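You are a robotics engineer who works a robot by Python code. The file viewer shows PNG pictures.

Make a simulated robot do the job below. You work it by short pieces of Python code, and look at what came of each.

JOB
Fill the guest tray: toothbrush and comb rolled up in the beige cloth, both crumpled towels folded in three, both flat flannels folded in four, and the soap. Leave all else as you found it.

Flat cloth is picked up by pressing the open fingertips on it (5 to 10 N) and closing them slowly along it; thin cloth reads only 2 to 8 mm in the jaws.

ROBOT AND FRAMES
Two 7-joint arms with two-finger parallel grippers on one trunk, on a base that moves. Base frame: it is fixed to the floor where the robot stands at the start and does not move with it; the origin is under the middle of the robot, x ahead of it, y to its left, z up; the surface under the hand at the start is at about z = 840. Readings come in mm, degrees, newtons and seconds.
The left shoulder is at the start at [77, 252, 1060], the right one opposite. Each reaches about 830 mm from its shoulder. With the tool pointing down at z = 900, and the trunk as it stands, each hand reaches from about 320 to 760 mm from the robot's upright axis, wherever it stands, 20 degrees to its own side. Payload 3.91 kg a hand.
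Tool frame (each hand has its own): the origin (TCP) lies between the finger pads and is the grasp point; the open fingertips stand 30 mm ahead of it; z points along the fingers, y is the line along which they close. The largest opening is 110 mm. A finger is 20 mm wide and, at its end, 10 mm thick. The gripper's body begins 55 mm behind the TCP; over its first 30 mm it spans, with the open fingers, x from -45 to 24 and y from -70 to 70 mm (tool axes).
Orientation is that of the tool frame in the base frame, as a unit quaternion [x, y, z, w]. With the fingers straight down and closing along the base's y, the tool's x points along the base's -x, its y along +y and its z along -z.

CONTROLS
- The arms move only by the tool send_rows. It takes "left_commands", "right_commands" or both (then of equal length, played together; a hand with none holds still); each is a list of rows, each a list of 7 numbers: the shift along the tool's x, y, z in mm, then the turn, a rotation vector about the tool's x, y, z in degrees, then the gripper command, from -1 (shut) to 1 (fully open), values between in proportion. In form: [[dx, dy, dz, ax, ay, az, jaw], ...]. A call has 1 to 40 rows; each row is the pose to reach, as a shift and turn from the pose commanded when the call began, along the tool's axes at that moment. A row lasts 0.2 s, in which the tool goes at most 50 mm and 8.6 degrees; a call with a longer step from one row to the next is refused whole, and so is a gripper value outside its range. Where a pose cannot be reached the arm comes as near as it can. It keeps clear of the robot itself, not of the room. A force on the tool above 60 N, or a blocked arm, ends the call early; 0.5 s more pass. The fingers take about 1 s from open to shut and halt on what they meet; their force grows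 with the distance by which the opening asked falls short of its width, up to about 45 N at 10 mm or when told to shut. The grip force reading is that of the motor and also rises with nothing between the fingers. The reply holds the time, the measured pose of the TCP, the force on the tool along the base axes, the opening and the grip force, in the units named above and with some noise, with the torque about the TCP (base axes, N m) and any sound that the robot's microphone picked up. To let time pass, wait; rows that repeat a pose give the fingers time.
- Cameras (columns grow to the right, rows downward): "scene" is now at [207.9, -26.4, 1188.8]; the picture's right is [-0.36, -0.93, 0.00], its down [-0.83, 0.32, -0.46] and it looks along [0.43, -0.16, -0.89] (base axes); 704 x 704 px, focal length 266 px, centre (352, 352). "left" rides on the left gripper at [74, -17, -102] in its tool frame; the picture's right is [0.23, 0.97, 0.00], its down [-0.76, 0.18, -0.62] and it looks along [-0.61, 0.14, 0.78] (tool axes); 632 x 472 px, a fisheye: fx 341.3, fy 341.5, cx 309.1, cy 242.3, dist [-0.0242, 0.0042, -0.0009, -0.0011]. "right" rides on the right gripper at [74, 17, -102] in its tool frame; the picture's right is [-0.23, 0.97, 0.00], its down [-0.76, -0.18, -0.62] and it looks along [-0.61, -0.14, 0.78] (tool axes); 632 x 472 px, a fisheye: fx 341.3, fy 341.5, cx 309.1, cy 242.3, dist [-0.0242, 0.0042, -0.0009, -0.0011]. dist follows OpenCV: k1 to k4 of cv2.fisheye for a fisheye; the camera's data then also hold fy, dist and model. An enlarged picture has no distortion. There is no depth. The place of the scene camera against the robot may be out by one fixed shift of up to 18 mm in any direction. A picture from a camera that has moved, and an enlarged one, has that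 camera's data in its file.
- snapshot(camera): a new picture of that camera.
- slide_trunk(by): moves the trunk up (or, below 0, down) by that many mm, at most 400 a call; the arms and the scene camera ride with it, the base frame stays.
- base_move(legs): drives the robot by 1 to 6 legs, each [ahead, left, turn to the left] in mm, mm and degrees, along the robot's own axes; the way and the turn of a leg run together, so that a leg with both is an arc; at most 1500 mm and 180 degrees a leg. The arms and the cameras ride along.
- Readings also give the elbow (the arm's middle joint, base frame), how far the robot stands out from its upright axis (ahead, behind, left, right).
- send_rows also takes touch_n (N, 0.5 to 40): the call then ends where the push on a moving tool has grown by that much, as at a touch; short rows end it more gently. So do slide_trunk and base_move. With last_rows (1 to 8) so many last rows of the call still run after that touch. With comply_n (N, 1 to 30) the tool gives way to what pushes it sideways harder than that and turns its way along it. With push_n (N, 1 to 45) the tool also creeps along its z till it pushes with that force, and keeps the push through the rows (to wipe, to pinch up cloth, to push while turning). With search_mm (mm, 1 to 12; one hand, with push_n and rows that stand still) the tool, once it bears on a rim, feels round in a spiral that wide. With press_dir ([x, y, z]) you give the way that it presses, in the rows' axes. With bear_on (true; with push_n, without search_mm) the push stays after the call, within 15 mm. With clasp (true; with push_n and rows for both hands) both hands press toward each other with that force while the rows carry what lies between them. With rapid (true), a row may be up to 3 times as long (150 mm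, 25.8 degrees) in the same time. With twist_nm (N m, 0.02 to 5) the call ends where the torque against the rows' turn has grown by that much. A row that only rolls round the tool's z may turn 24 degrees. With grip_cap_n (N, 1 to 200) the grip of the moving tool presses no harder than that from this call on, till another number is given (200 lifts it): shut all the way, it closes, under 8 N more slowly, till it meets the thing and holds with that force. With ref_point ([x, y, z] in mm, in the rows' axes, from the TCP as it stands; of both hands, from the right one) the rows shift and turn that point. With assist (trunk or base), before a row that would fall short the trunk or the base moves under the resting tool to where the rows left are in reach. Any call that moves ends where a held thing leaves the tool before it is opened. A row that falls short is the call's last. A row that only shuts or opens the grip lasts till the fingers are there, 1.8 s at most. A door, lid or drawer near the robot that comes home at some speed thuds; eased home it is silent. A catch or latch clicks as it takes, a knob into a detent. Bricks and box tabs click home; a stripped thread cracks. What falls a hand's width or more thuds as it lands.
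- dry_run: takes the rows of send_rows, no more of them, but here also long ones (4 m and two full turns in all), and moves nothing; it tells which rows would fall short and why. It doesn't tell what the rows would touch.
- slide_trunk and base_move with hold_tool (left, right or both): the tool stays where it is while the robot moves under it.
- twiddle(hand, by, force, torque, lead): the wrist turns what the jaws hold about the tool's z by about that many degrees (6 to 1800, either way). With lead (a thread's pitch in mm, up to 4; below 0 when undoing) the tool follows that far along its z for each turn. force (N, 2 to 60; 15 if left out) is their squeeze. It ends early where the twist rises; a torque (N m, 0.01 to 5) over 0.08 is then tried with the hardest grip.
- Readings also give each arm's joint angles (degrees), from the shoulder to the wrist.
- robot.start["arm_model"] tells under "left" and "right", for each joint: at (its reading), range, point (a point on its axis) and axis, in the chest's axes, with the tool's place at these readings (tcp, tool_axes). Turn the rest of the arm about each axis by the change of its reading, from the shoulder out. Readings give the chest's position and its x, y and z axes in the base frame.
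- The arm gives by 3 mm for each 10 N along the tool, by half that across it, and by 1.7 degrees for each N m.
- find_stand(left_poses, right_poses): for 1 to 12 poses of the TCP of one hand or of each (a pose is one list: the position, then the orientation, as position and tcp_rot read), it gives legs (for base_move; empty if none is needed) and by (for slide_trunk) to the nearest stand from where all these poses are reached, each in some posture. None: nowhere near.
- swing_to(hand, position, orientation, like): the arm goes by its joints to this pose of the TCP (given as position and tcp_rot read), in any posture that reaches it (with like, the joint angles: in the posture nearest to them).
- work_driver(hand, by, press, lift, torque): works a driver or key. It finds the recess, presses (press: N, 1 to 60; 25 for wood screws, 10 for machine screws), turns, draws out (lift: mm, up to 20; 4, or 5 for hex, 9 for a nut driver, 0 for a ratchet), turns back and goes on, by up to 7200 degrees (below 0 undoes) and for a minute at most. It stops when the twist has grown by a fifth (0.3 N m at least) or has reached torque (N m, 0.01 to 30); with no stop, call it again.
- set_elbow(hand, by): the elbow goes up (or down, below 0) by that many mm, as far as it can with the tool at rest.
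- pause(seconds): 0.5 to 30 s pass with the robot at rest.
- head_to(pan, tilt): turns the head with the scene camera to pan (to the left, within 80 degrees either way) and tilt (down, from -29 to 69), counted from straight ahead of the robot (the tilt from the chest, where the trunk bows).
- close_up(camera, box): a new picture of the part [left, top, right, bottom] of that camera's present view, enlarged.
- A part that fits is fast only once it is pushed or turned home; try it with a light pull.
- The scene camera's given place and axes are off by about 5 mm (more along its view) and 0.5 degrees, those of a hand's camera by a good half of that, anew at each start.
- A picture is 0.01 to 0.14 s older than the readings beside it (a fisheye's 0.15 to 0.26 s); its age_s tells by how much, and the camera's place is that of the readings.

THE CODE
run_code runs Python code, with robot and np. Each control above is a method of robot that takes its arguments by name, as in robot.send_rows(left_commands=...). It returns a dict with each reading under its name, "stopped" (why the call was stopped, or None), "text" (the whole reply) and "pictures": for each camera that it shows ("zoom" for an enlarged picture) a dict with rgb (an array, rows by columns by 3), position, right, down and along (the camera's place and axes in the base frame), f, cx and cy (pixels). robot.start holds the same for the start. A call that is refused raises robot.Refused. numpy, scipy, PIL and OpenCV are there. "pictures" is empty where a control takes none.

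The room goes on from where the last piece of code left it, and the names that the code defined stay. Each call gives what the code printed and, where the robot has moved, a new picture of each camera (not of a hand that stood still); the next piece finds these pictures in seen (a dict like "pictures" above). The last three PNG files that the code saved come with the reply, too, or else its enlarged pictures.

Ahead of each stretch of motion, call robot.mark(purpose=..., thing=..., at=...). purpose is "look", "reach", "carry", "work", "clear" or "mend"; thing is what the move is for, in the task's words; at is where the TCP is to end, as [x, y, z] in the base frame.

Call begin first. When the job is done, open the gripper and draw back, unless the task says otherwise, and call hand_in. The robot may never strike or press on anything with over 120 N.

Request:
begin()

```text
The code runs in /workdir/runs/start0.
time_s: 0.0
left_position: [326.2, 167.8, 1083.5]
left_tcp_rot: [-0.002, 1.0, -0.002, 0.003]
left_contact_force: [0.0, 0.0, 0.0]
left_torque: [0.0, 0.0, 0.0]
left_width: 110.0
left_finger_force: 0.0
left_joint angles: [152.4, 44.7, -77.8, 127.6, 127.5, -101.4, 89.4]
left_elbow: [296.9, 464.9, 1193.9]
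right_position: [422.4, -85.4, 1042.4]
right_tcp_rot: [0.001, 1.0, 0.001, 0.0]
right_contact_force: [0.0, 0.0, 0.0]
right_torque: [0.0, 0.0, 0.0]
right_width: 110.0
right_finger_force: 0.0
right_joint angles: [144.6, 28.2, -84.9, 109.2, -66.1, 97.7, -96.4]
right_elbow: [361.0, -382.9, 1179.2]
trunk travel left (down, up): [-323.0, 192.0]
robot x, y, heading: [0.7, -0.3, -0.1]
stands out: [470.0, 310.0, 530.0, 440.0]
chest position: [60.4, -0.1, 1070.7]
chest axes: [[0.8445, 0.0, -0.5356], [0.0, 1.0, 0.0], [0.5356, 0.0, 0.8445]]
head pan, tilt: [-21.0, 62.7]
at 0 s; pictures: scene, right, left
```

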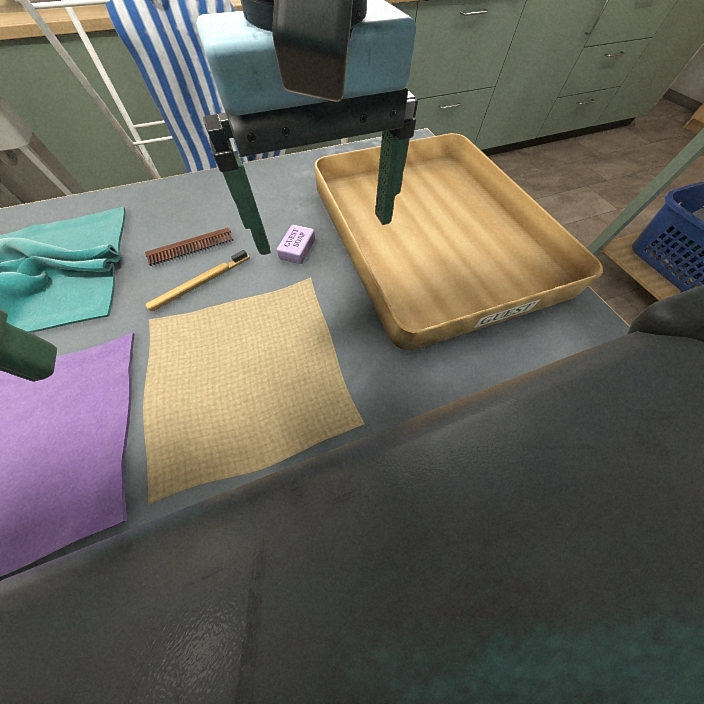

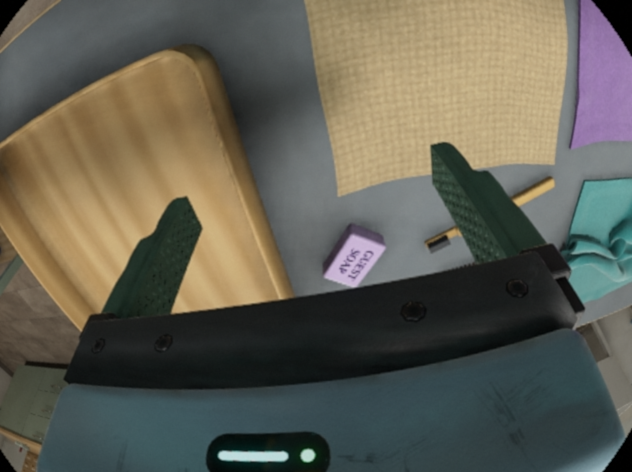

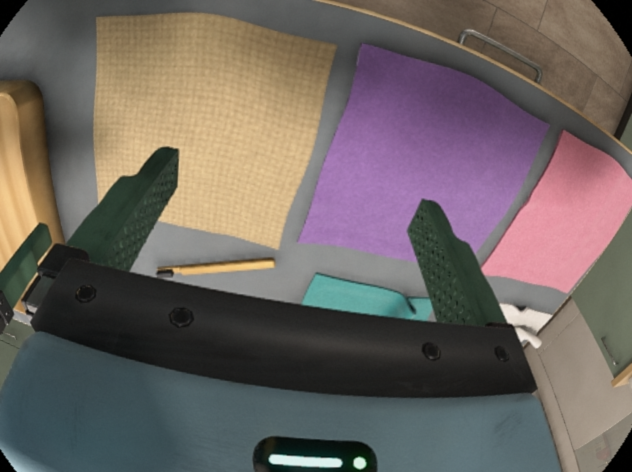

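```python
import json
s=robot.start
for k,v in s.items():
    if k=='pictures':
        for c,p in v.items():
            print(c,{kk:(vv if kk!='rgb' else vv.shape) for kk,vv in p.items()})
    else: print(k,v)
import os; print(os.getcwd(), os.listdir('.'))
print([m for m in dir(robot) if not m.startswith('_')])
```

```text
stopped None
text time_s: 0.0
left_position: [326.2, 167.8, 1083.5]
left_tcp_rot: [-0.002, 1.0, -0.002, 0.003]
left_contact_force: [0.0, 0.0, 0.0]
left_torque: [0.0, 0.0, 0.0]
left_width: 110.0
left_finger_force: 0.0
left_joint angles: [152.4, 44.7, -77.8, 127.6, 127.5, -101.4, 89.4]
left_elbow: [296.9, 464.9, 1193.9]
right_position: [422.4, -85.4, 1042.4]
right_tcp_rot: [0.001, 1.0, 0.001, 0.0]
right_contact_force: [0.0, 0.0, 0.0]
right_torque: [0.0, 0.0, 0.0]
right_width: 110.0
right_finger_force: 0.0
right_joint angles: [144.6, 28.2, -84.9, 109.2, -66.1, 97.7, -96.4]
right_elbow: [361.0, -382.9, 1179.2]
trunk travel left (down, up): [-323.0, 192.0]
robot x, y, heading: [0.7, -0.3, -0.1]
stands out: [470.0, 310.0, 530.0, 440.0]
chest position: [60.4, -0.1, 1070.7]
chest axes: [[0.8445, 0.0, -0.5356], [0.0, 1.0, 0.0], [0.5356, 0.0, 0.8445]]
head pan, tilt: [-21.0, 62.7]
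time_s 0.0
left_position [326.2, 167.8, 1083.5]
left_tcp_rot [-0.002, 1.0, -0.002, 0.003]
left_contact_force [0.0, 0.0, 0.0]
left_torque [0.0, 0.0, 0.0]
left_width 110.0
left_finger_force 0.0
left_joint angles [152.4, 44.7, -77.8, 127.6, 127.5, -101.4, 89.4]
left_elbow [296.9, 464.9, 1193.9]
right_position [422.4, -85.4, 1042.4]
right_tcp_rot [0.001, 1.0, 0.001, 0.0]
right_contact_force [0.0, 0.0, 0.0]
right_torque [0.0, 0.0, 0.0]
right_width 110.0
right_finger_force 0.0
right_joint angles [144.6, 28.2, -84.9, 109.2, -66.1, 97.7, -96.4]
right_elbow [361.0, -382.9, 1179.2]
trunk travel left (down, up) [-323.0, 192.0]
robot x, y, heading [0.7, -0.3, -0.1]
stands out [470.0, 310.0, 530.0, 440.0]
chest position [60.4, -0.1, 1070.7]
chest axes [[0.8445, 0.0, -0.5356], [0.0, 1.0, 0.0], [0.5356, 0.0, 0.8445]]
head pan, tilt [-21.0, 62.7]
scene {'position': array([ 207.9,  -26.4, 1188.8]), 'right': array([-0.3585, -0.9335,  0.    ]), 'down': array([-0.8295,  0.3185, -0.4588]), 'along': array([ 0.4283, -0.1644, -0.8886]), 'f': 265.6, 'cx': 352.0, 'cy': 352.0, 'age_s': 0.035, 'rgb': (704, 704, 3)}
right {'position': array([ 348.2,  -67.5, 1144.6]), 'right': array([2.316e-01, 9.728e-01, 4.000e-04]), 'down': array([ 0.7609, -0.1814,  0.6229]), 'along': array([ 0.606 , -0.144 , -0.7823]), 'f': 341.3, 'cx': 309.1, 'cy': 242.3, 'fy': 341.5, 'dist': array([-0.0242,  0.0042, -0.0009, -0.0011]), 'model': 'fisheye', 'age_s': 0.247, 'rgb': (472, 632, 3)}
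left {'position': array([ 251.4,  151.4, 1185.9]), 'right': array([-0.2281,  0.9736, -0.0051]), 'down': array([0.7573, 0.1807, 0.6276]), 'along': array([ 0.6119,  0.1393, -0.7786]), 'f': 341.3, 'cx': 309.1, 'cy': 242.3, 'fy': 341.5, 'dist': array([-0.0242,  0.0042, -0.0009, -0.0011]), 'model': 'fisheye', 'age_s': 0.225, 'rgb': (472, 632, 3)}
arm_model {'left': {'at': [152.37, 44.68, -77.83, 127.58, 127.54, -101.39, 89.36], 'range': [[-66.0, 170.0], [-23.0, 147.0], [-147.0, 147.0], [2.0, 144.0], [-164.0, 164.0], [-115.0, 115.0], [-172.0, 172.0]], 'point': [[20.0, 182.0, 0.0], [20.0, 252.0, 0.0], [52.9, 322.2, 62.9], [133.7, 465.2, 230.8], [134.5, 372.9, 276.0], [114.3, 168.2, 312.8], [144.1, 168.1, 266.6]], 'axis': [[0.0, -1.0, 0.0], [-0.886, 0.0, 0.4638], [-0.3297, -0.7032, -0.6299], [0.9348, -0.1499, -0.322], [0.0964, 0.9797, -0.176], [-0.8406, -0.0145, -0.5414], [-0.5415, 0.0028, 0.8407]], 'slides': [False, False, False, False, False, False, False], 'tcp': [217.2, 167.7, 153.1], 'tool_axes': [[-0.8407, -0.0034, -0.5415], [-0.0013, 1.0, -0.0041], [0.5415, -0.0028, -0.8407]]}, 'right': {'at': [144.63, 28.24, -84.92, 109.2, -66.15, 97.75, -96.39], 'range': [[-66.0, 170.0], [-23.0, 147.0], [-147.0, 147.0], [2.0, 144.0], [-164.0, 164.0], [-115.0, 115.0], [-172.0, 172.0]], 'point': [[20.0, -182.0, 0.0], [20.0, -252.0, 0.0], [70.9, -299.2, 71.7], [195.8, -383.1, 252.1], [214.3, -291.1, 294.0], [218.9, -85.5, 330.6], [248.3, -85.4, 284.1]], 'axis': [[0.0, -1.0, 0.0], [0.8154, 0.0, -0.5789], [0.51, -0.4731, 0.7184], [-0.8364, -0.078, 0.5425], [0.0218, 0.9843, 0.1751], [-0.8391, 0.1132, -0.5321], [0.5356, 0.0014, -0.8445]], 'slides': [False, False, False, False, False, False, False], 'tcp': [320.6, -85.2, 170.1], 'tool_axes': [[-0.8445, 0.002, -0.5356], [0.0009, 1.0, 0.0022], [0.5356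, 0.0014, -0.8445]]}}
/workdir/runs/start0 ['now.json', '.link', '.new', '.mark', '.shown', 'printed.txt', 'pics']
['Refused', 'start']
at 0 s; pictures: none, as the robot has not moved
```

```python
import cv2
from PIL import Image
from scipy.spatial.transform import Rotation as R
def save(p,name,scale=1):
    im=Image.fromarray(p['rgb'] if isinstance(p,dict) else p)
    if scale!=1: im=im.resize((int(im.width*scale),int(im.height*scale)),Image.LANCZOS)
    im.save(name)
def ray(p,u,v):
    f=p['f']; fy=p.get('fy',f)
    x=(u-p['cx'])/f; y=(v-p['cy'])/fy
    if p.get('model')=='fisheye':
        k=p['dist']; rd=np.hypot(x,y); th=rd
        for _ in range(20):
            g=th*(1+k[0]*th**2+k[1]*th**4+k[2]*th**6+k[3]*th**8)-rd
            dg=1+3*k[0]*th**2+5*k[1]*th**4+7*k[2]*th**6+9*k[3]*th**8
            th-=g/dg
        d=np.array([np.sin(th)*x/max(rd,1e-9),np.sin(th)*y/max(rd,1e-9),np.cos(th)])
    else: d=np.array([x,y,1.])
    w=d[0]*np.array(p['right'])+d[1]*np.array(p['down'])+d[2]*np.array(p['along'])
    return w/np.linalg.norm(w)
def onz(p,u,v,z=840):
    w=ray(p,u,v); o=np.array(p['position']); return o+w*(z-o[2])/w[2]
def proj(p,X):
    X=np.asarray(X,float); d=X-np.array(p['position'])
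    x=d@np.array(p['right']); y=d@np.array(p['down']); z=d@np.array(p['along'])
    f=p['f']; fy=p.get('fy',f)
    if p.get('model')=='fisheye':
        k=p['dist']; r=np.hypot(x,y); th=np.arctan2(r,z)
        td=th*(1+k[0]*th**2+k[1]*th**4+k[2]*th**6+k[3]*th**8)
        return np.stack([p['cx']+f*td*x/np.maximum(r,1e-9),p['cy']+fy*td*y/np.maximum(r,1e-9)],-1)
    zz=np.where(z>1e-6,z,1e-6)
    return np.stack([p['cx']+f*x/zz,p['cy']+fy*y/zz],-1)
def tri(obs):
    A=np.zeros((3,3));b=np.zeros(3)
    for p,u,v in obs:
        w=ray(p,u,v);M=np.eye(3)-np.outer(w,w);A+=M;b+=M@np.array(p['position'])
    X=np.linalg.solve(A,b)
    return X,[float(np.linalg.norm(np.cross(X-np.array(p['position']),ray(p,u,v)))) for p,u,v in obs]
def ortho(p,xr=(150,750),yr=(-500,800),z=840,s=1.0,grid=50,name=None):
    # top view: up = +x, left = +y
    xs=np.arange(xr[1],xr[0],-1/s); ys=np.arange(yr[1],yr[0],-1/s)
    Y,X=np.meshgrid(ys,xs); P=np.stack([X,Y,np.full_like(X,z)],-1)
    uv=proj(p,P).astype(np.float32)
    im=cv2.remap(p['rgb'],uv[...,0],uv[...,1],cv2.INTER_CUBIC)
    im=np.ascontiguousarray(im)
    if grid:
        ov=im.copy()
        for x in range(int(np.ceil(xr[0]/grid)*grid),int(xr[1])+1,grid):
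            r=int(round((xr[1]-x)*s)); cv2.line(ov,(0,r),(im.shape[1],r),(255,255,255),1)
        for y in range(int(np.ceil(yr[0]/grid)*grid),int(yr[1])+1,grid):
            c=int(round((yr[1]-y)*s)); cv2.line(ov,(c,0),(c,im.shape[0]),(255,255,255),1)
        im=cv2.addWeighted(ov,0.3,im,0.7,0)
        for x in range(int(np.ceil(xr[0]/grid)*grid),int(xr[1])+1,grid):
            r=int(round((xr[1]-x)*s)); cv2.putText(im,str(x),(2,r-2),cv2.FONT_HERSHEY_SIMPLEX,0.38,(255,255,0),1,cv2.LINE_AA)
        for y in range(int(np.ceil(yr[0]/grid)*grid),int(yr[1])+1,grid):
            c=int(round((yr[1]-y)*s)); cv2.putText(im,str(y),(c+2,12),cv2.FONT_HERSHEY_SIMPLEX,0.38,(255,255,0),1,cv2.LINE_AA)
    if name: Image.fromarray(im).save(name)
    return im
P0=robot.start['pictures']
z0=robot.close_up(camera='scene',box=[100,100,400,400])['pictures']['zoom']
z1=robot.close_up(camera='scene',box=[300,80,640,420])['pictures']['zoom']
print({k:(v if k!='rgb' else v.shape) for k,v in z0.items()})
robot.mark(purpose='look',thing='towels and flannels',at=[326,168,1083])
r=robot.head_to(pan=38,tilt=58)
print(r['text'])
P1=r['pictures']
save(z0,'a.png');save(z1,'b.png')
ortho(P0['scene'],name='c.png')
```

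```text
{'position': array([ 207.9,  -26.4, 1188.8]), 'right': array([-0.3585, -0.9335,  0.    ]), 'down': array([-0.8295,  0.3185, -0.4588]), 'along': array([ 0.4283, -0.1644, -0.8886]), 'f': 623.3, 'cx': 591.4, 'cy': 591.4, 'age_s': 0.035, 'rgb': (704, 704, 3)}
time_s: 2.6
left_position: [326.2, 167.8, 1083.5]
left_tcp_rot: [-0.002, 1.0, -0.002, 0.003]
left_contact_force: [0.1, 0.0, 0.0]
left_torque: [0.0, 0.02, 0.0]
left_width: 110.0
left_finger_force: 0.0
left_joint angles: [152.4, 44.7, -77.8, 127.6, 127.5, -101.4, 89.4]
left_elbow: [296.9, 464.9, 1193.9]
right_position: [422.3, -85.4, 1042.4]
right_tcp_rot: [0.001, 1.0, 0.001, 0.0]
right_contact_force: [0.0, 0.1, 0.0]
right_torque: [-0.01, 0.0, 0.0]
right_width: 110.0
right_finger_force: 0.1
right_joint angles: [144.6, 28.2, -84.9, 109.2, -66.1, 97.7, -96.4]
right_elbow: [361.0, -382.9, 1179.2]
trunk travel left (down, up): [-323.0, 192.0]
robot x, y, heading: [0.7, -0.3, -0.1]
stands out: [470.0, 310.0, 530.0, 440.0]
chest position: [60.4, -0.1, 1070.7]
chest axes: [[0.8445, 0.0, -0.5356], [0.0, 1.0, 0.0], [0.5356, 0.0, 0.8445]]
head pan, tilt: [38.0, 58.1]
at 3 s; pictures: scene, a.png, b.png, c.png
```

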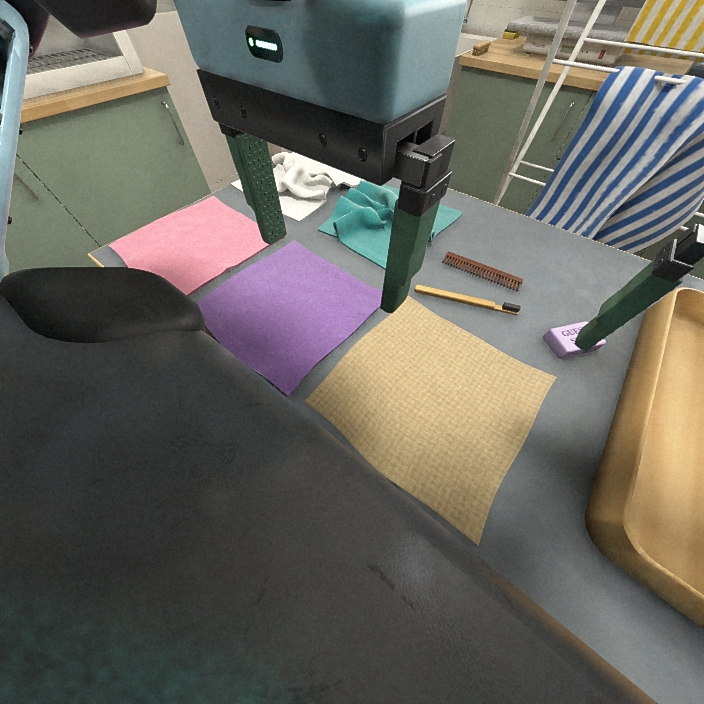

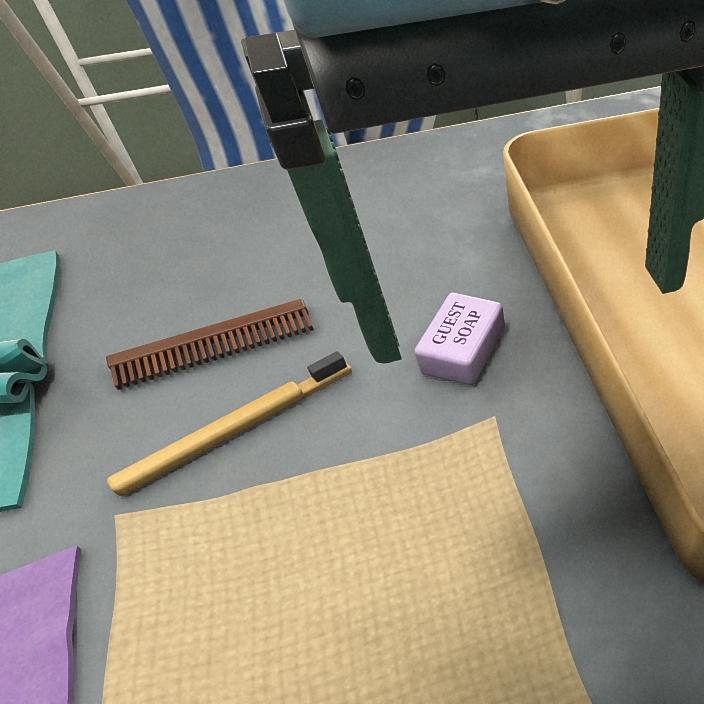

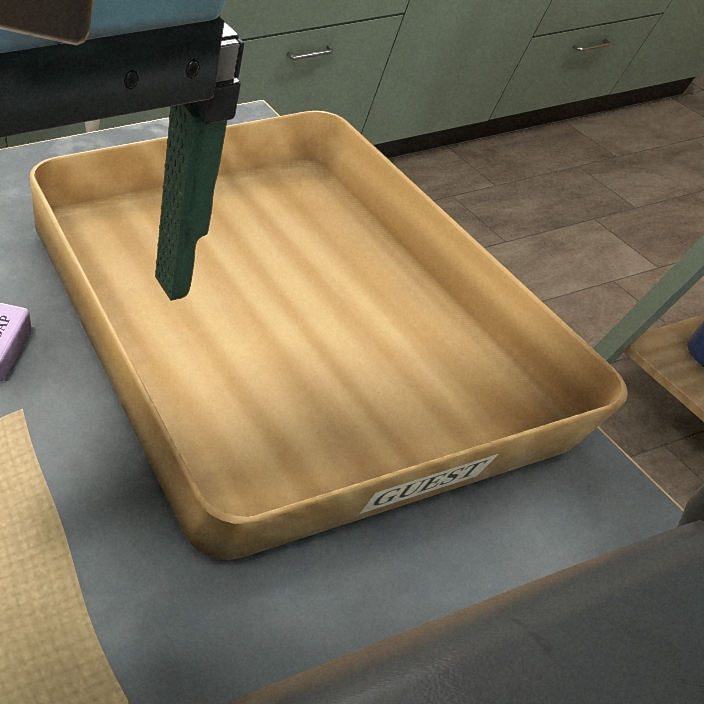

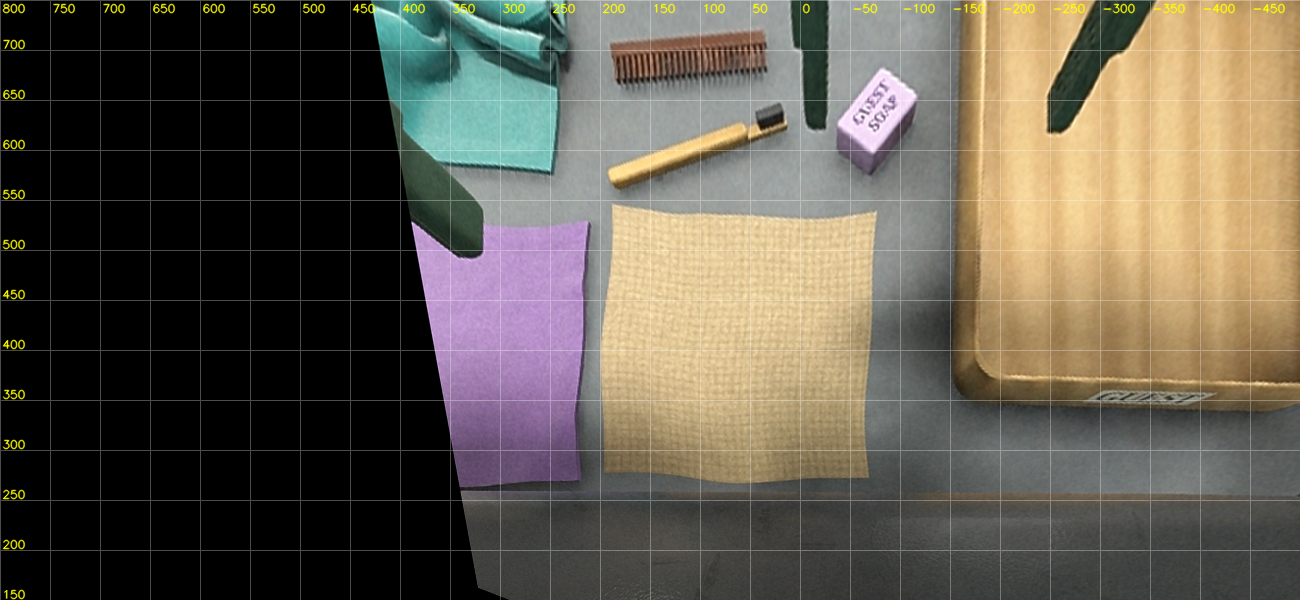

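```python
z2=robot.close_up(camera='scene',box=[210,110,480,300])['pictures']['zoom']
z3=robot.close_up(camera='scene',box=[70,150,400,400])['pictures']['zoom']
save(z2,'a.png',1.5)
ortho(P1['scene'],xr=(200,1000),yr=(-200,1000),name='b.png')
ortho(P0['left'],xr=(200,1000),yr=(-200,1000),name='c.png')
```

```text
Traceback (most recent call last):
  File "code3", line 5, in <module>
    ortho(P1['scene'],xr=(200,1000),yr=(-200,1000),name='b.png')
          ~~^^^^^^^^^
KeyError: 'scene'
at 3 s; pictures: a.png
```

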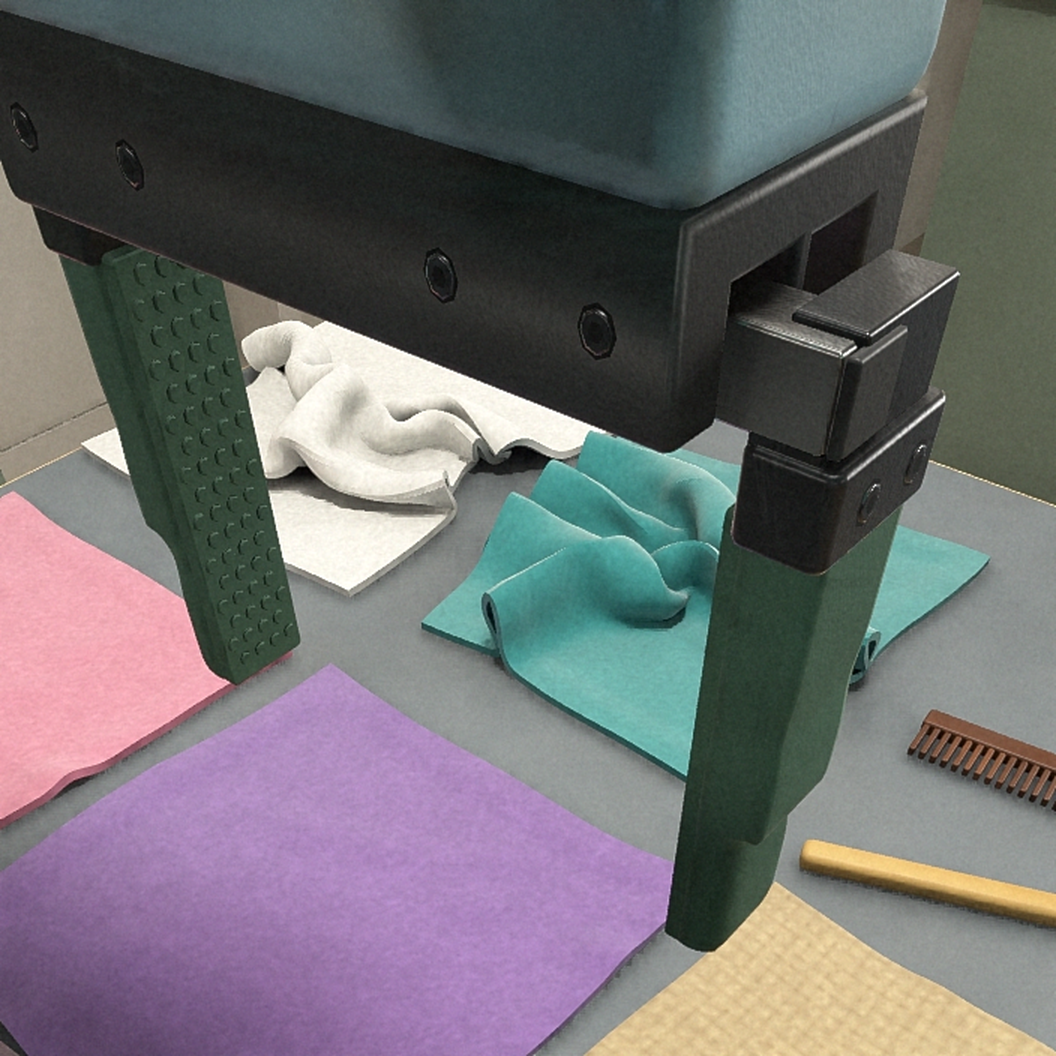

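```python
P1=dict(seen)
print(P1.keys(), {k:(v if k!='rgb' else v.shape) for k,v in P1['scene'].items()})
ortho(P1['scene'],xr=(200,1000),yr=(-200,1000),name='b.png')
ortho(P0['left'],xr=(200,1000),yr=(-200,1000),name='c.png')
ortho(P0['right'],xr=(200,1000),yr=(-600,600),name='a.png')
```

```text
dict_keys(['scene', 'right', 'left']) {'position': array([ 202.5,   49.3, 1194.9]), 'right': array([ 0.6158, -0.7879,  0.    ]), 'down': array([-0.6689, -0.5227, -0.5285]), 'along': array([ 0.4164,  0.3255, -0.8489]), 'f': 265.6, 'cx': 352.0, 'cy': 352.0, 'age_s': 0.022, 'rgb': (704, 704, 3)}
at 3 s; pictures: b.png, c.png, a.png
```

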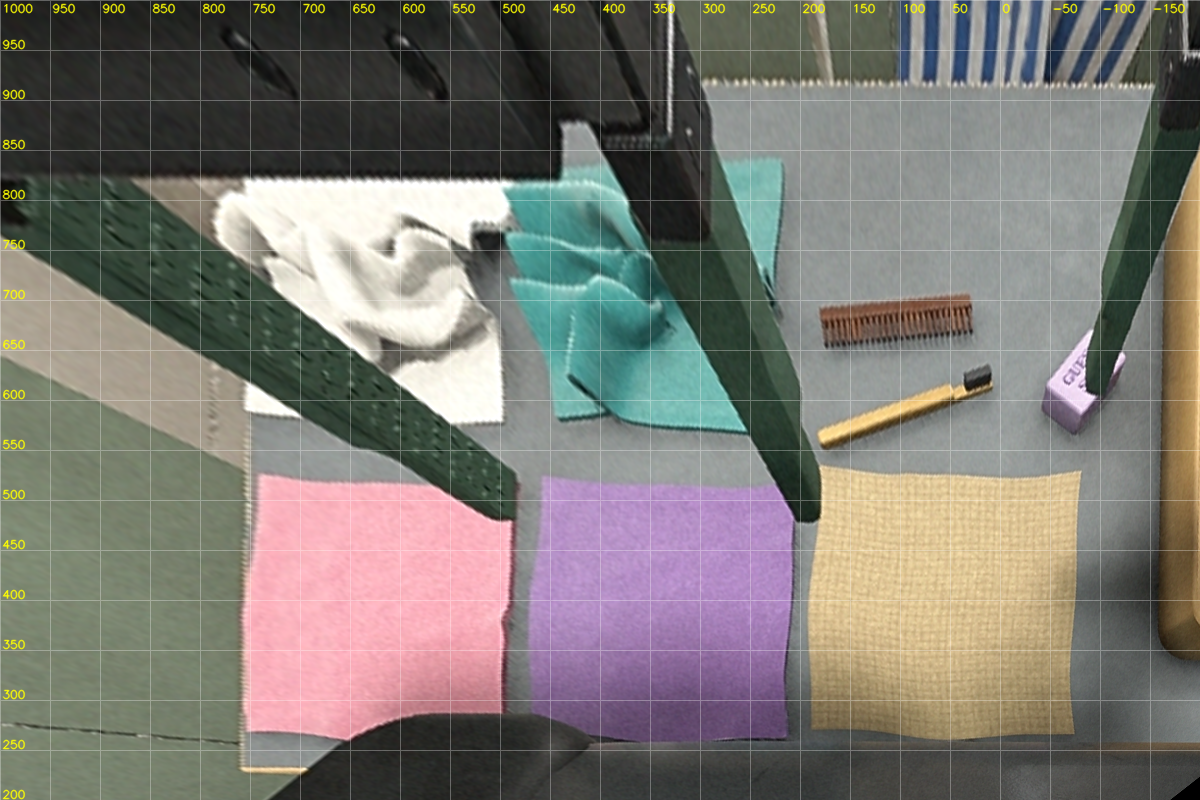

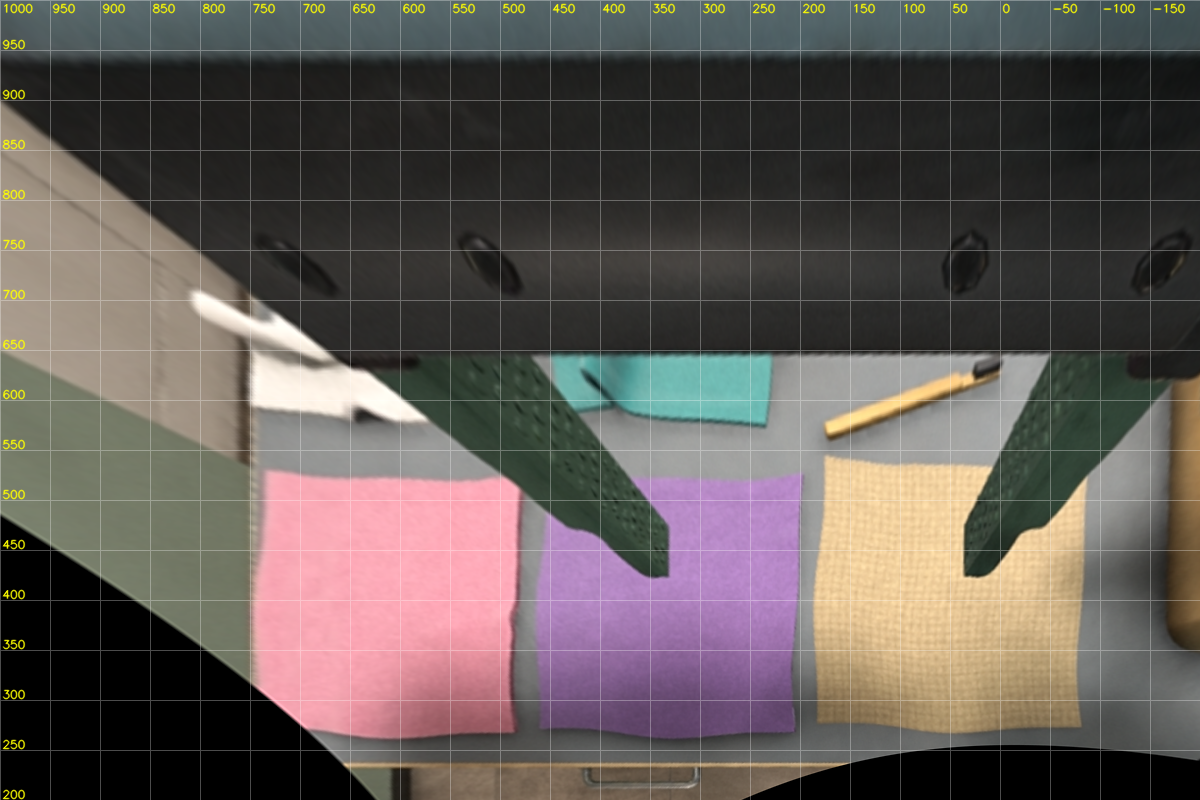

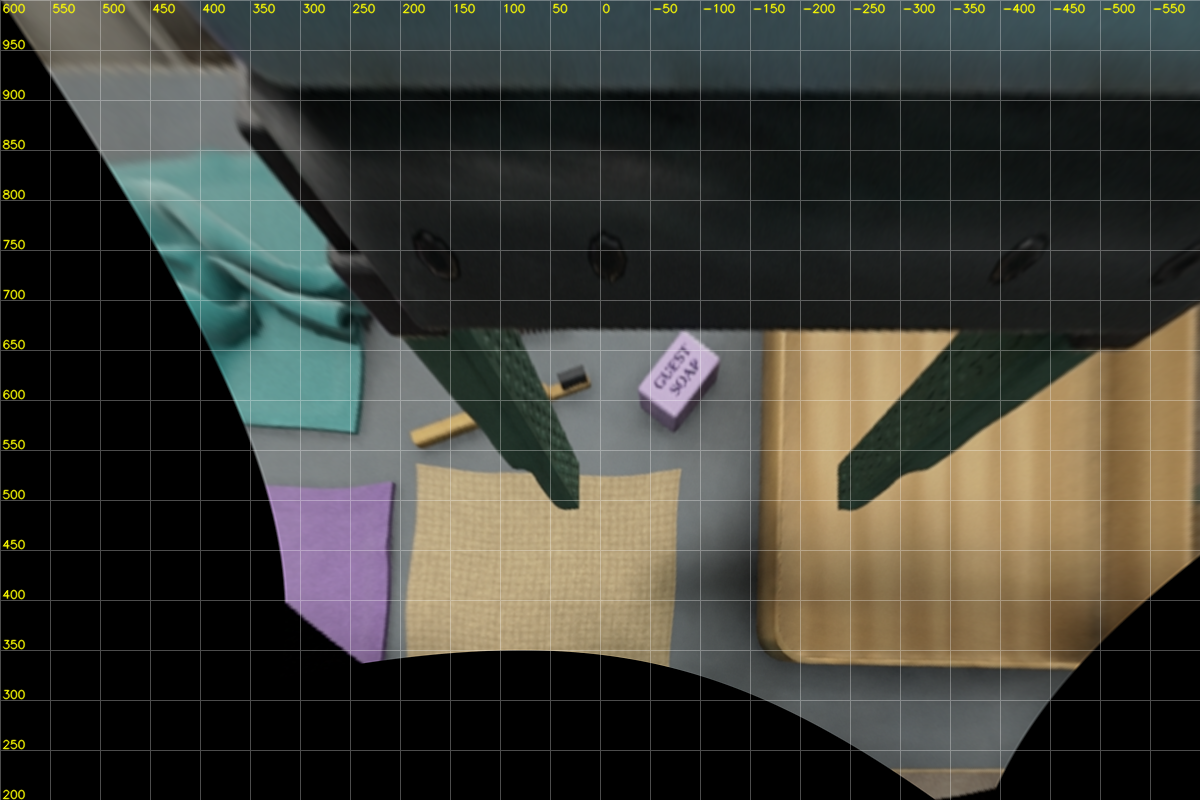

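```python
import time
za=robot.close_up(camera='scene',box=[300,160,420,280])['pictures']['zoom']
zb=robot.close_up(camera='scene',box=[410,225,530,345])['pictures']['zoom']
zc=robot.close_up(camera='scene',box=[240,125,360,245])['pictures']['zoom']
save(za,'a.png',1.3);save(zb,'b.png',1.3);save(zc,'c.png',1.3)
print(za['rgb'].shape,za['f'])
```

```text
(704, 704, 3) 1558.2
at 3 s; pictures: a.png, b.png, c.png
```

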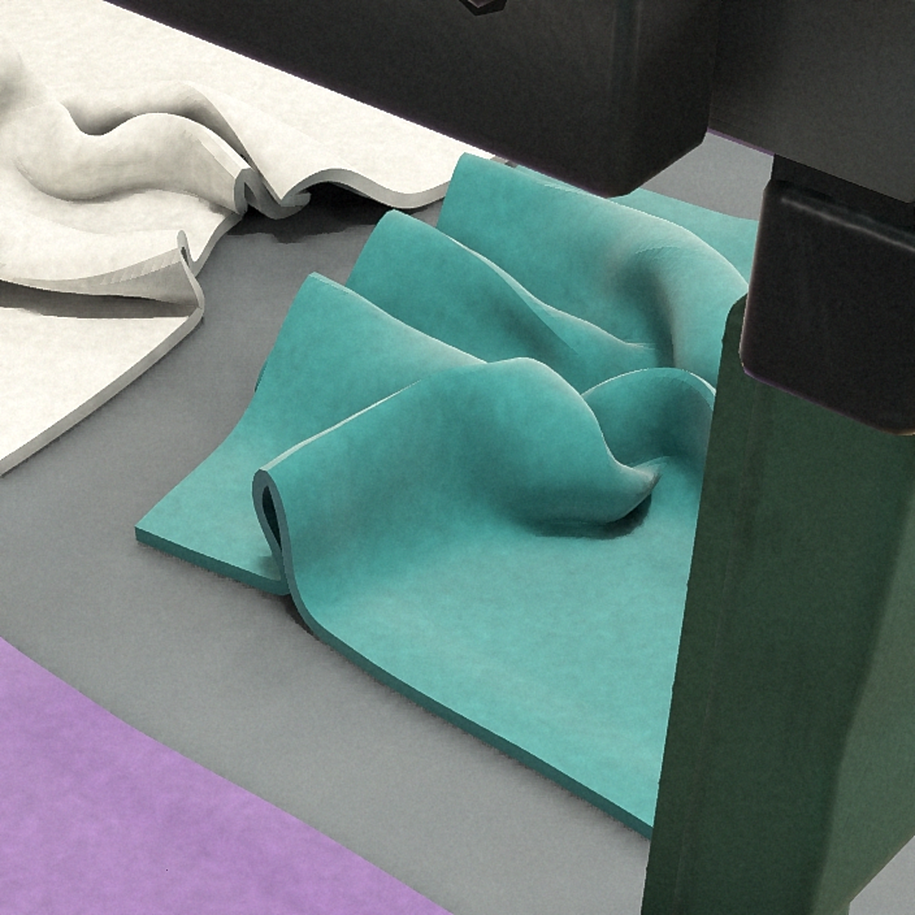

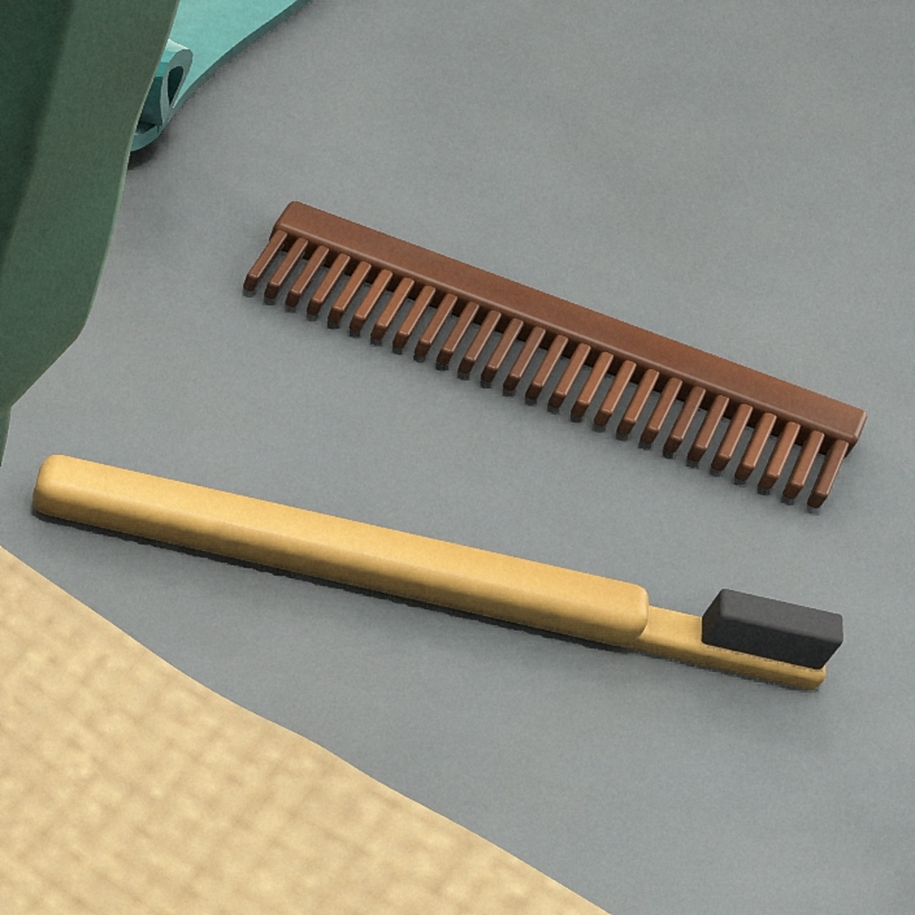

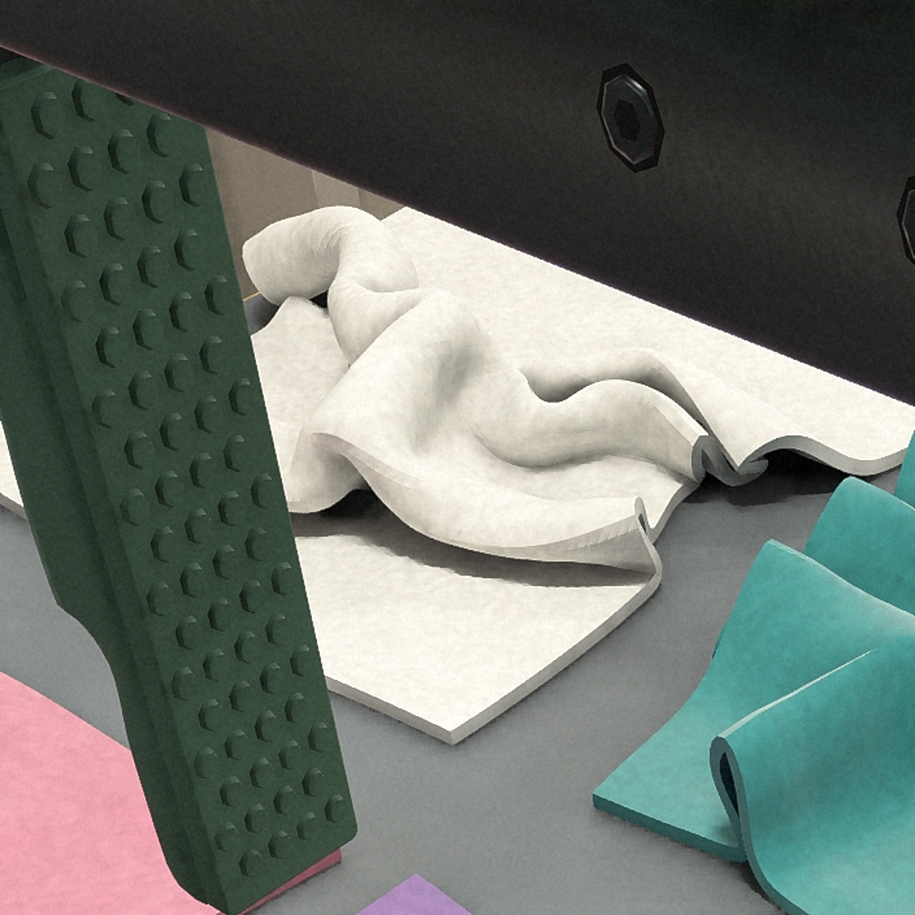

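```python
zd=robot.close_up(camera='scene',box=[290,280,570,560])['pictures']['zoom']
ortho(zd,xr=(230,570),yr=(-110,230),s=3,name='a.png')
# tray rim from two scene views + right hand camera
save(P0['right'],'b.png',2)
ze=robot.close_up(camera='scene',box=[80,170,300,310])['pictures']['zoom']
save(ze,'c.png',1.5)
```

```text
at 3 s; pictures: a.png, b.png, c.png
```

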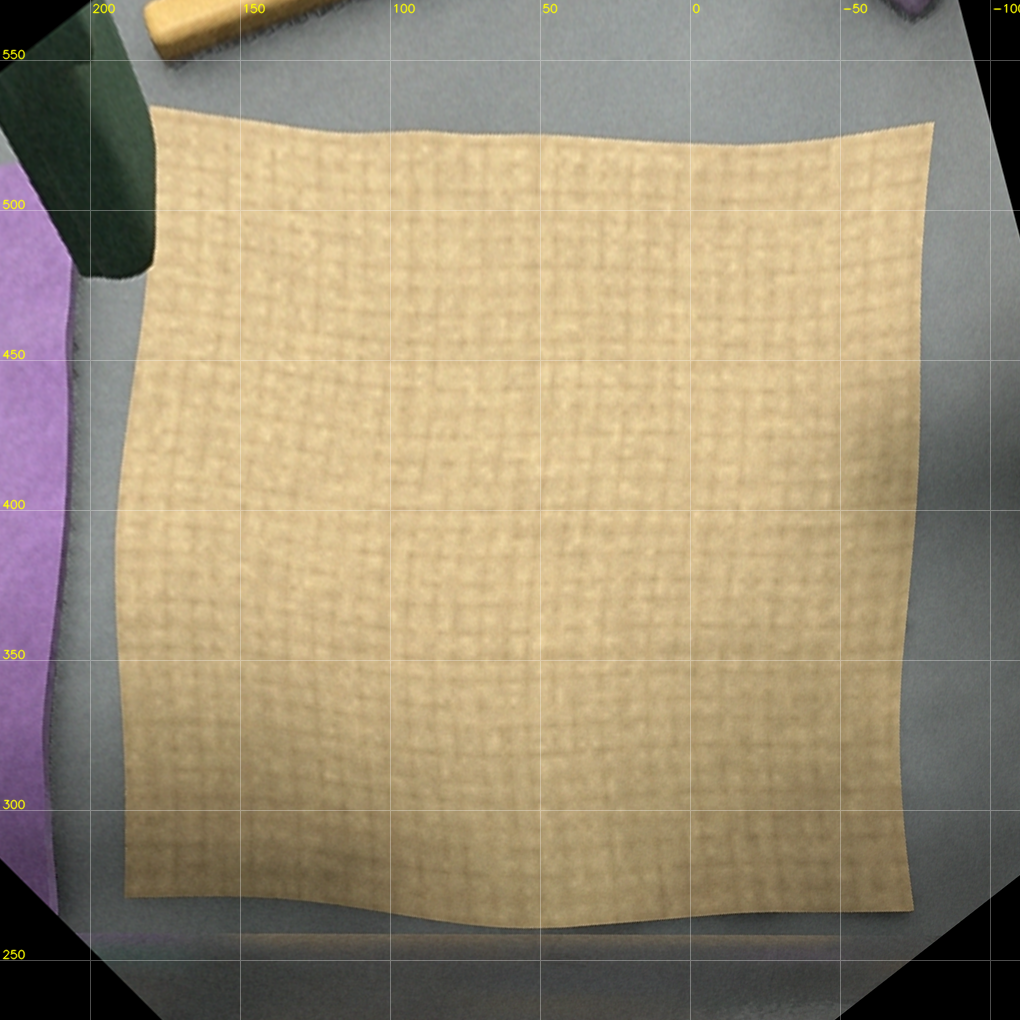

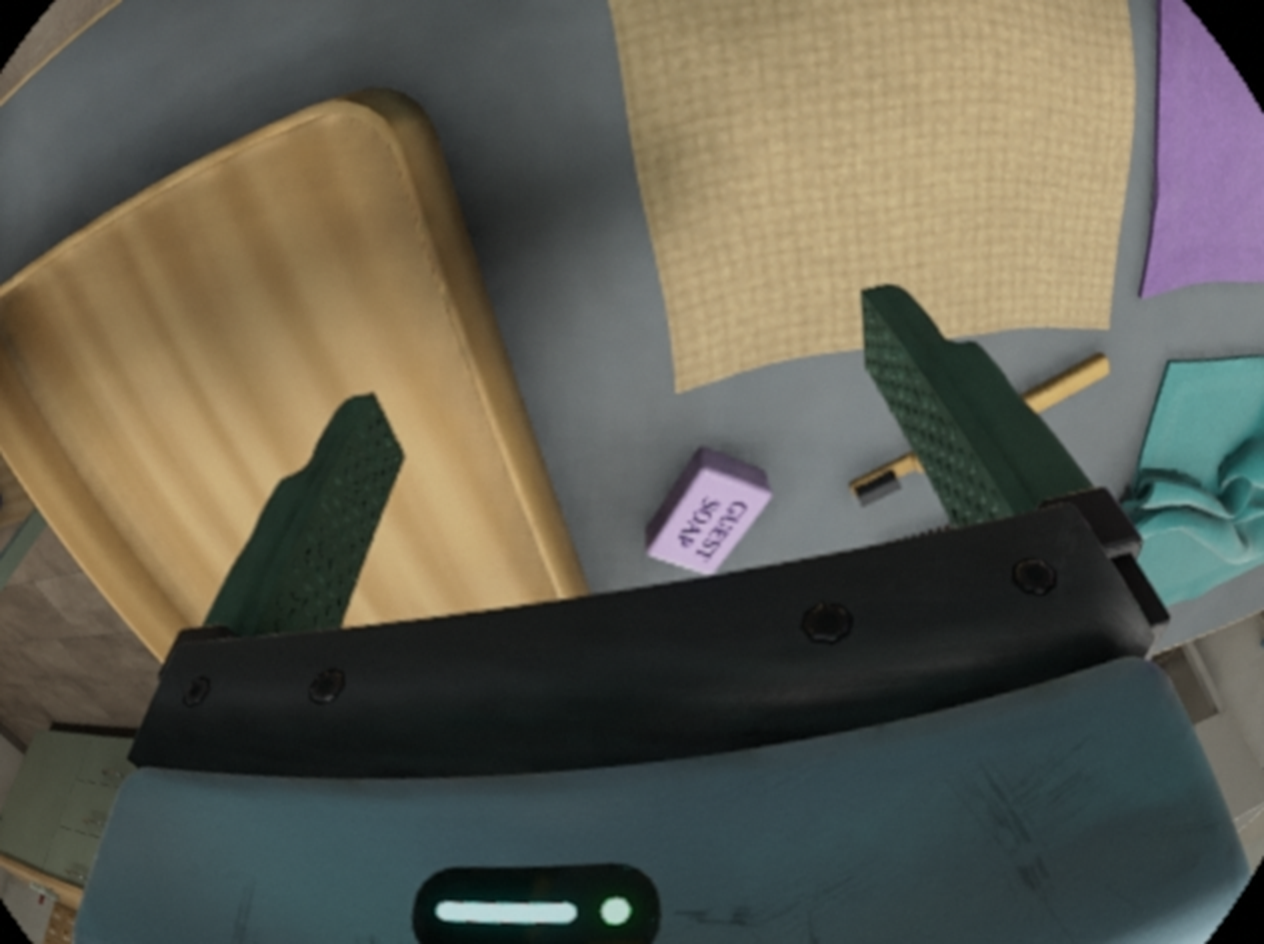

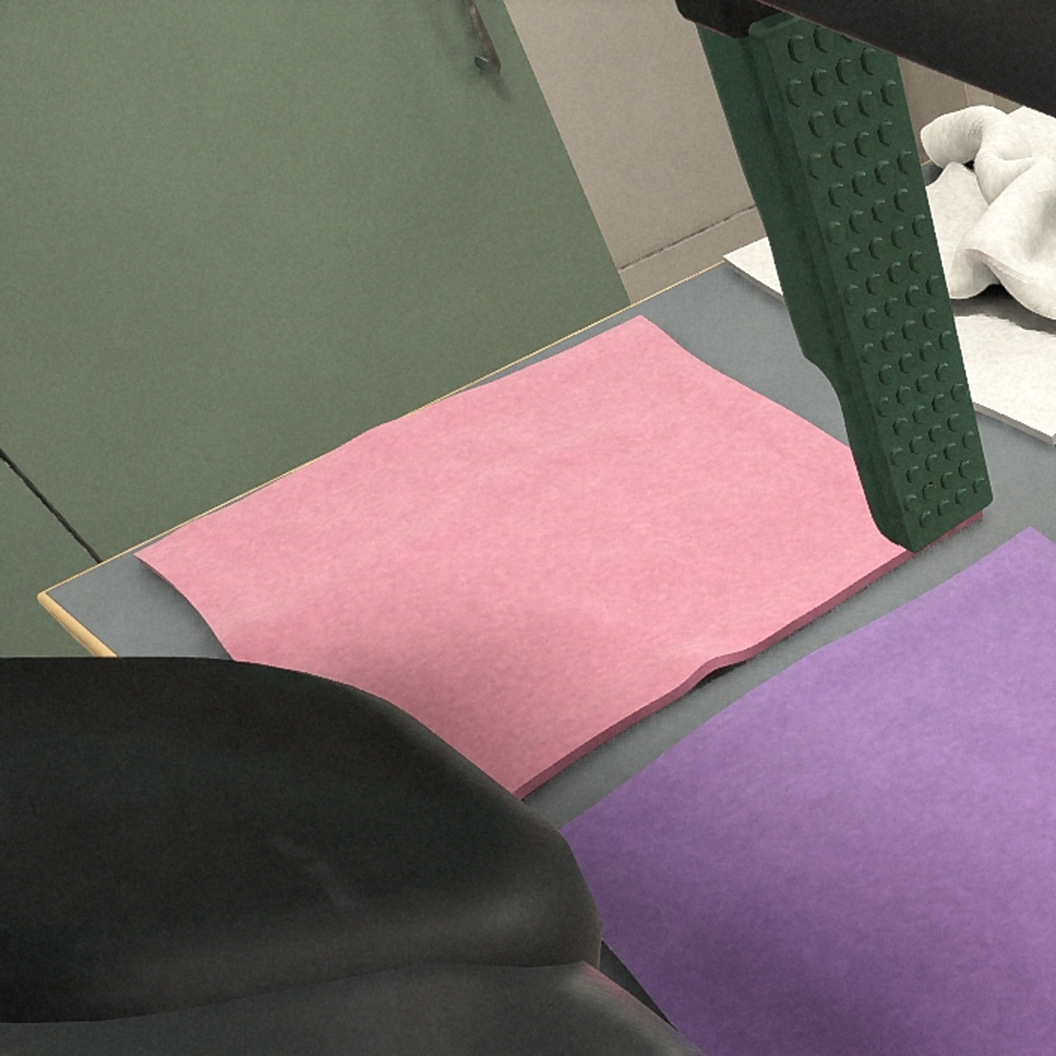

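```python
S0,S1,L0,R0=P0['scene'],P1['scene'],P0['left'],P0['right']
pts={'beigeFR':[(S0,310,278),(S1,556,378),(R0,338.5,196.5)],
'beigeFL':[(S0,149.5,319),(R0,555,164),(L0,278,249)],
'beigeNL':[(S0,149,502),(S1,307,403),(L0,336,45)],
'beigeNR':[(S0,364,425),(S1,479,546),(L0,96,17)],
'purpFR':[(S0,133,333),(R0,571,148),(L0,299,242)],
'tealNR':[(S0,107,315),(R0,584,180),(L0,316,274)],
}
for k,o in pts.items():
    X,e=tri(o); print(k,X.round(1),np.round(e,1),[onz(*oo,841)[:2].round(1) for oo in o])
# fingertips projected in scene
def toolpts(pos,q,w):
    Rm=R.from_quat(q).as_matrix()
    return np.array([np.array(pos)+Rm@np.array([sx*10,sy*w/2,30]) for sy in(-1,1) for sx in(-1,1)])
for S,nm in((z0,'a.png'),(z2,'b.png'),(z1,'c.png')):
    im=S['rgb'].copy()
    for h in('left','right'):
        for u in proj(S,toolpts(s[h+'_position'],s[h+'_tcp_rot'],110)):
            if abs(u).max()<3000: cv2.circle(im,tuple(int(round(a)) for a in u),3,(255,0,0),-1)
    save(im,nm)
for zt in (890,900,910):
    print(zt,[onz(S0,u,v,zt).round(0)[:2] for u,v in[(316,160),(460,134),(603,268),(405,332)]])
print([onz(R0,u,v,900).round(0)[:2] for u,v in[(170,50),(200,75),(0,146),(280,300),(80,330)]])
```

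```text
beigeFR [526.9 -77.6 846.1] [4.7 4.4 2.3] [array([535.3, -74.6]), array([526.2, -80.7]), array([531.5, -79.7])]
beigeFL [528.5 174.6 856.4] [1.6 2.3 1.2] [array([544.4, 186. ]), array([536.1, 184.8]), array([543.1, 175.7])]
beigeNL [273.1 180.2 858.1] [3.4 6.3 3.5] [array([278.8, 194.5]), array([270.9, 182.8]), array([277.8, 182.5])]
beigeNR [267.8 -67.  858.9] [1.9 5.  4.8] [array([271. , -67.2]), array([266.2, -74.8]), array([273.7, -79.7])]
purpFR [511.1 197.9 856.3] [1.7 2.8 1.5] [array([526.2, 210.3]), array([517.1, 208.6]), array([525. , 200.2])]
tealNR [557.6 231.7 857.4] [3.2 4.  2.1] [array([576.7, 248.7]), array([565.9, 243.1]), array([576. , 235.6])]
890 [array([ 785., -170.]), array([ 770., -496.]), array([ 349., -487.]), array([ 355., -157.])]
900 [array([ 766., -165.]), array([ 751., -481.]), array([ 345., -472.]), array([ 350., -153.])]
910 [array([ 747., -161.]), array([ 732., -465.]), array([ 340., -457.]), array([ 345., -149.])]
[array([ 342., -169.]), array([ 369., -154.]), array([ 338., -397.]), array([ 607., -161.]), array([ 622., -490.])]
at 3 s; pictures: a.png, b.png, c.png
```

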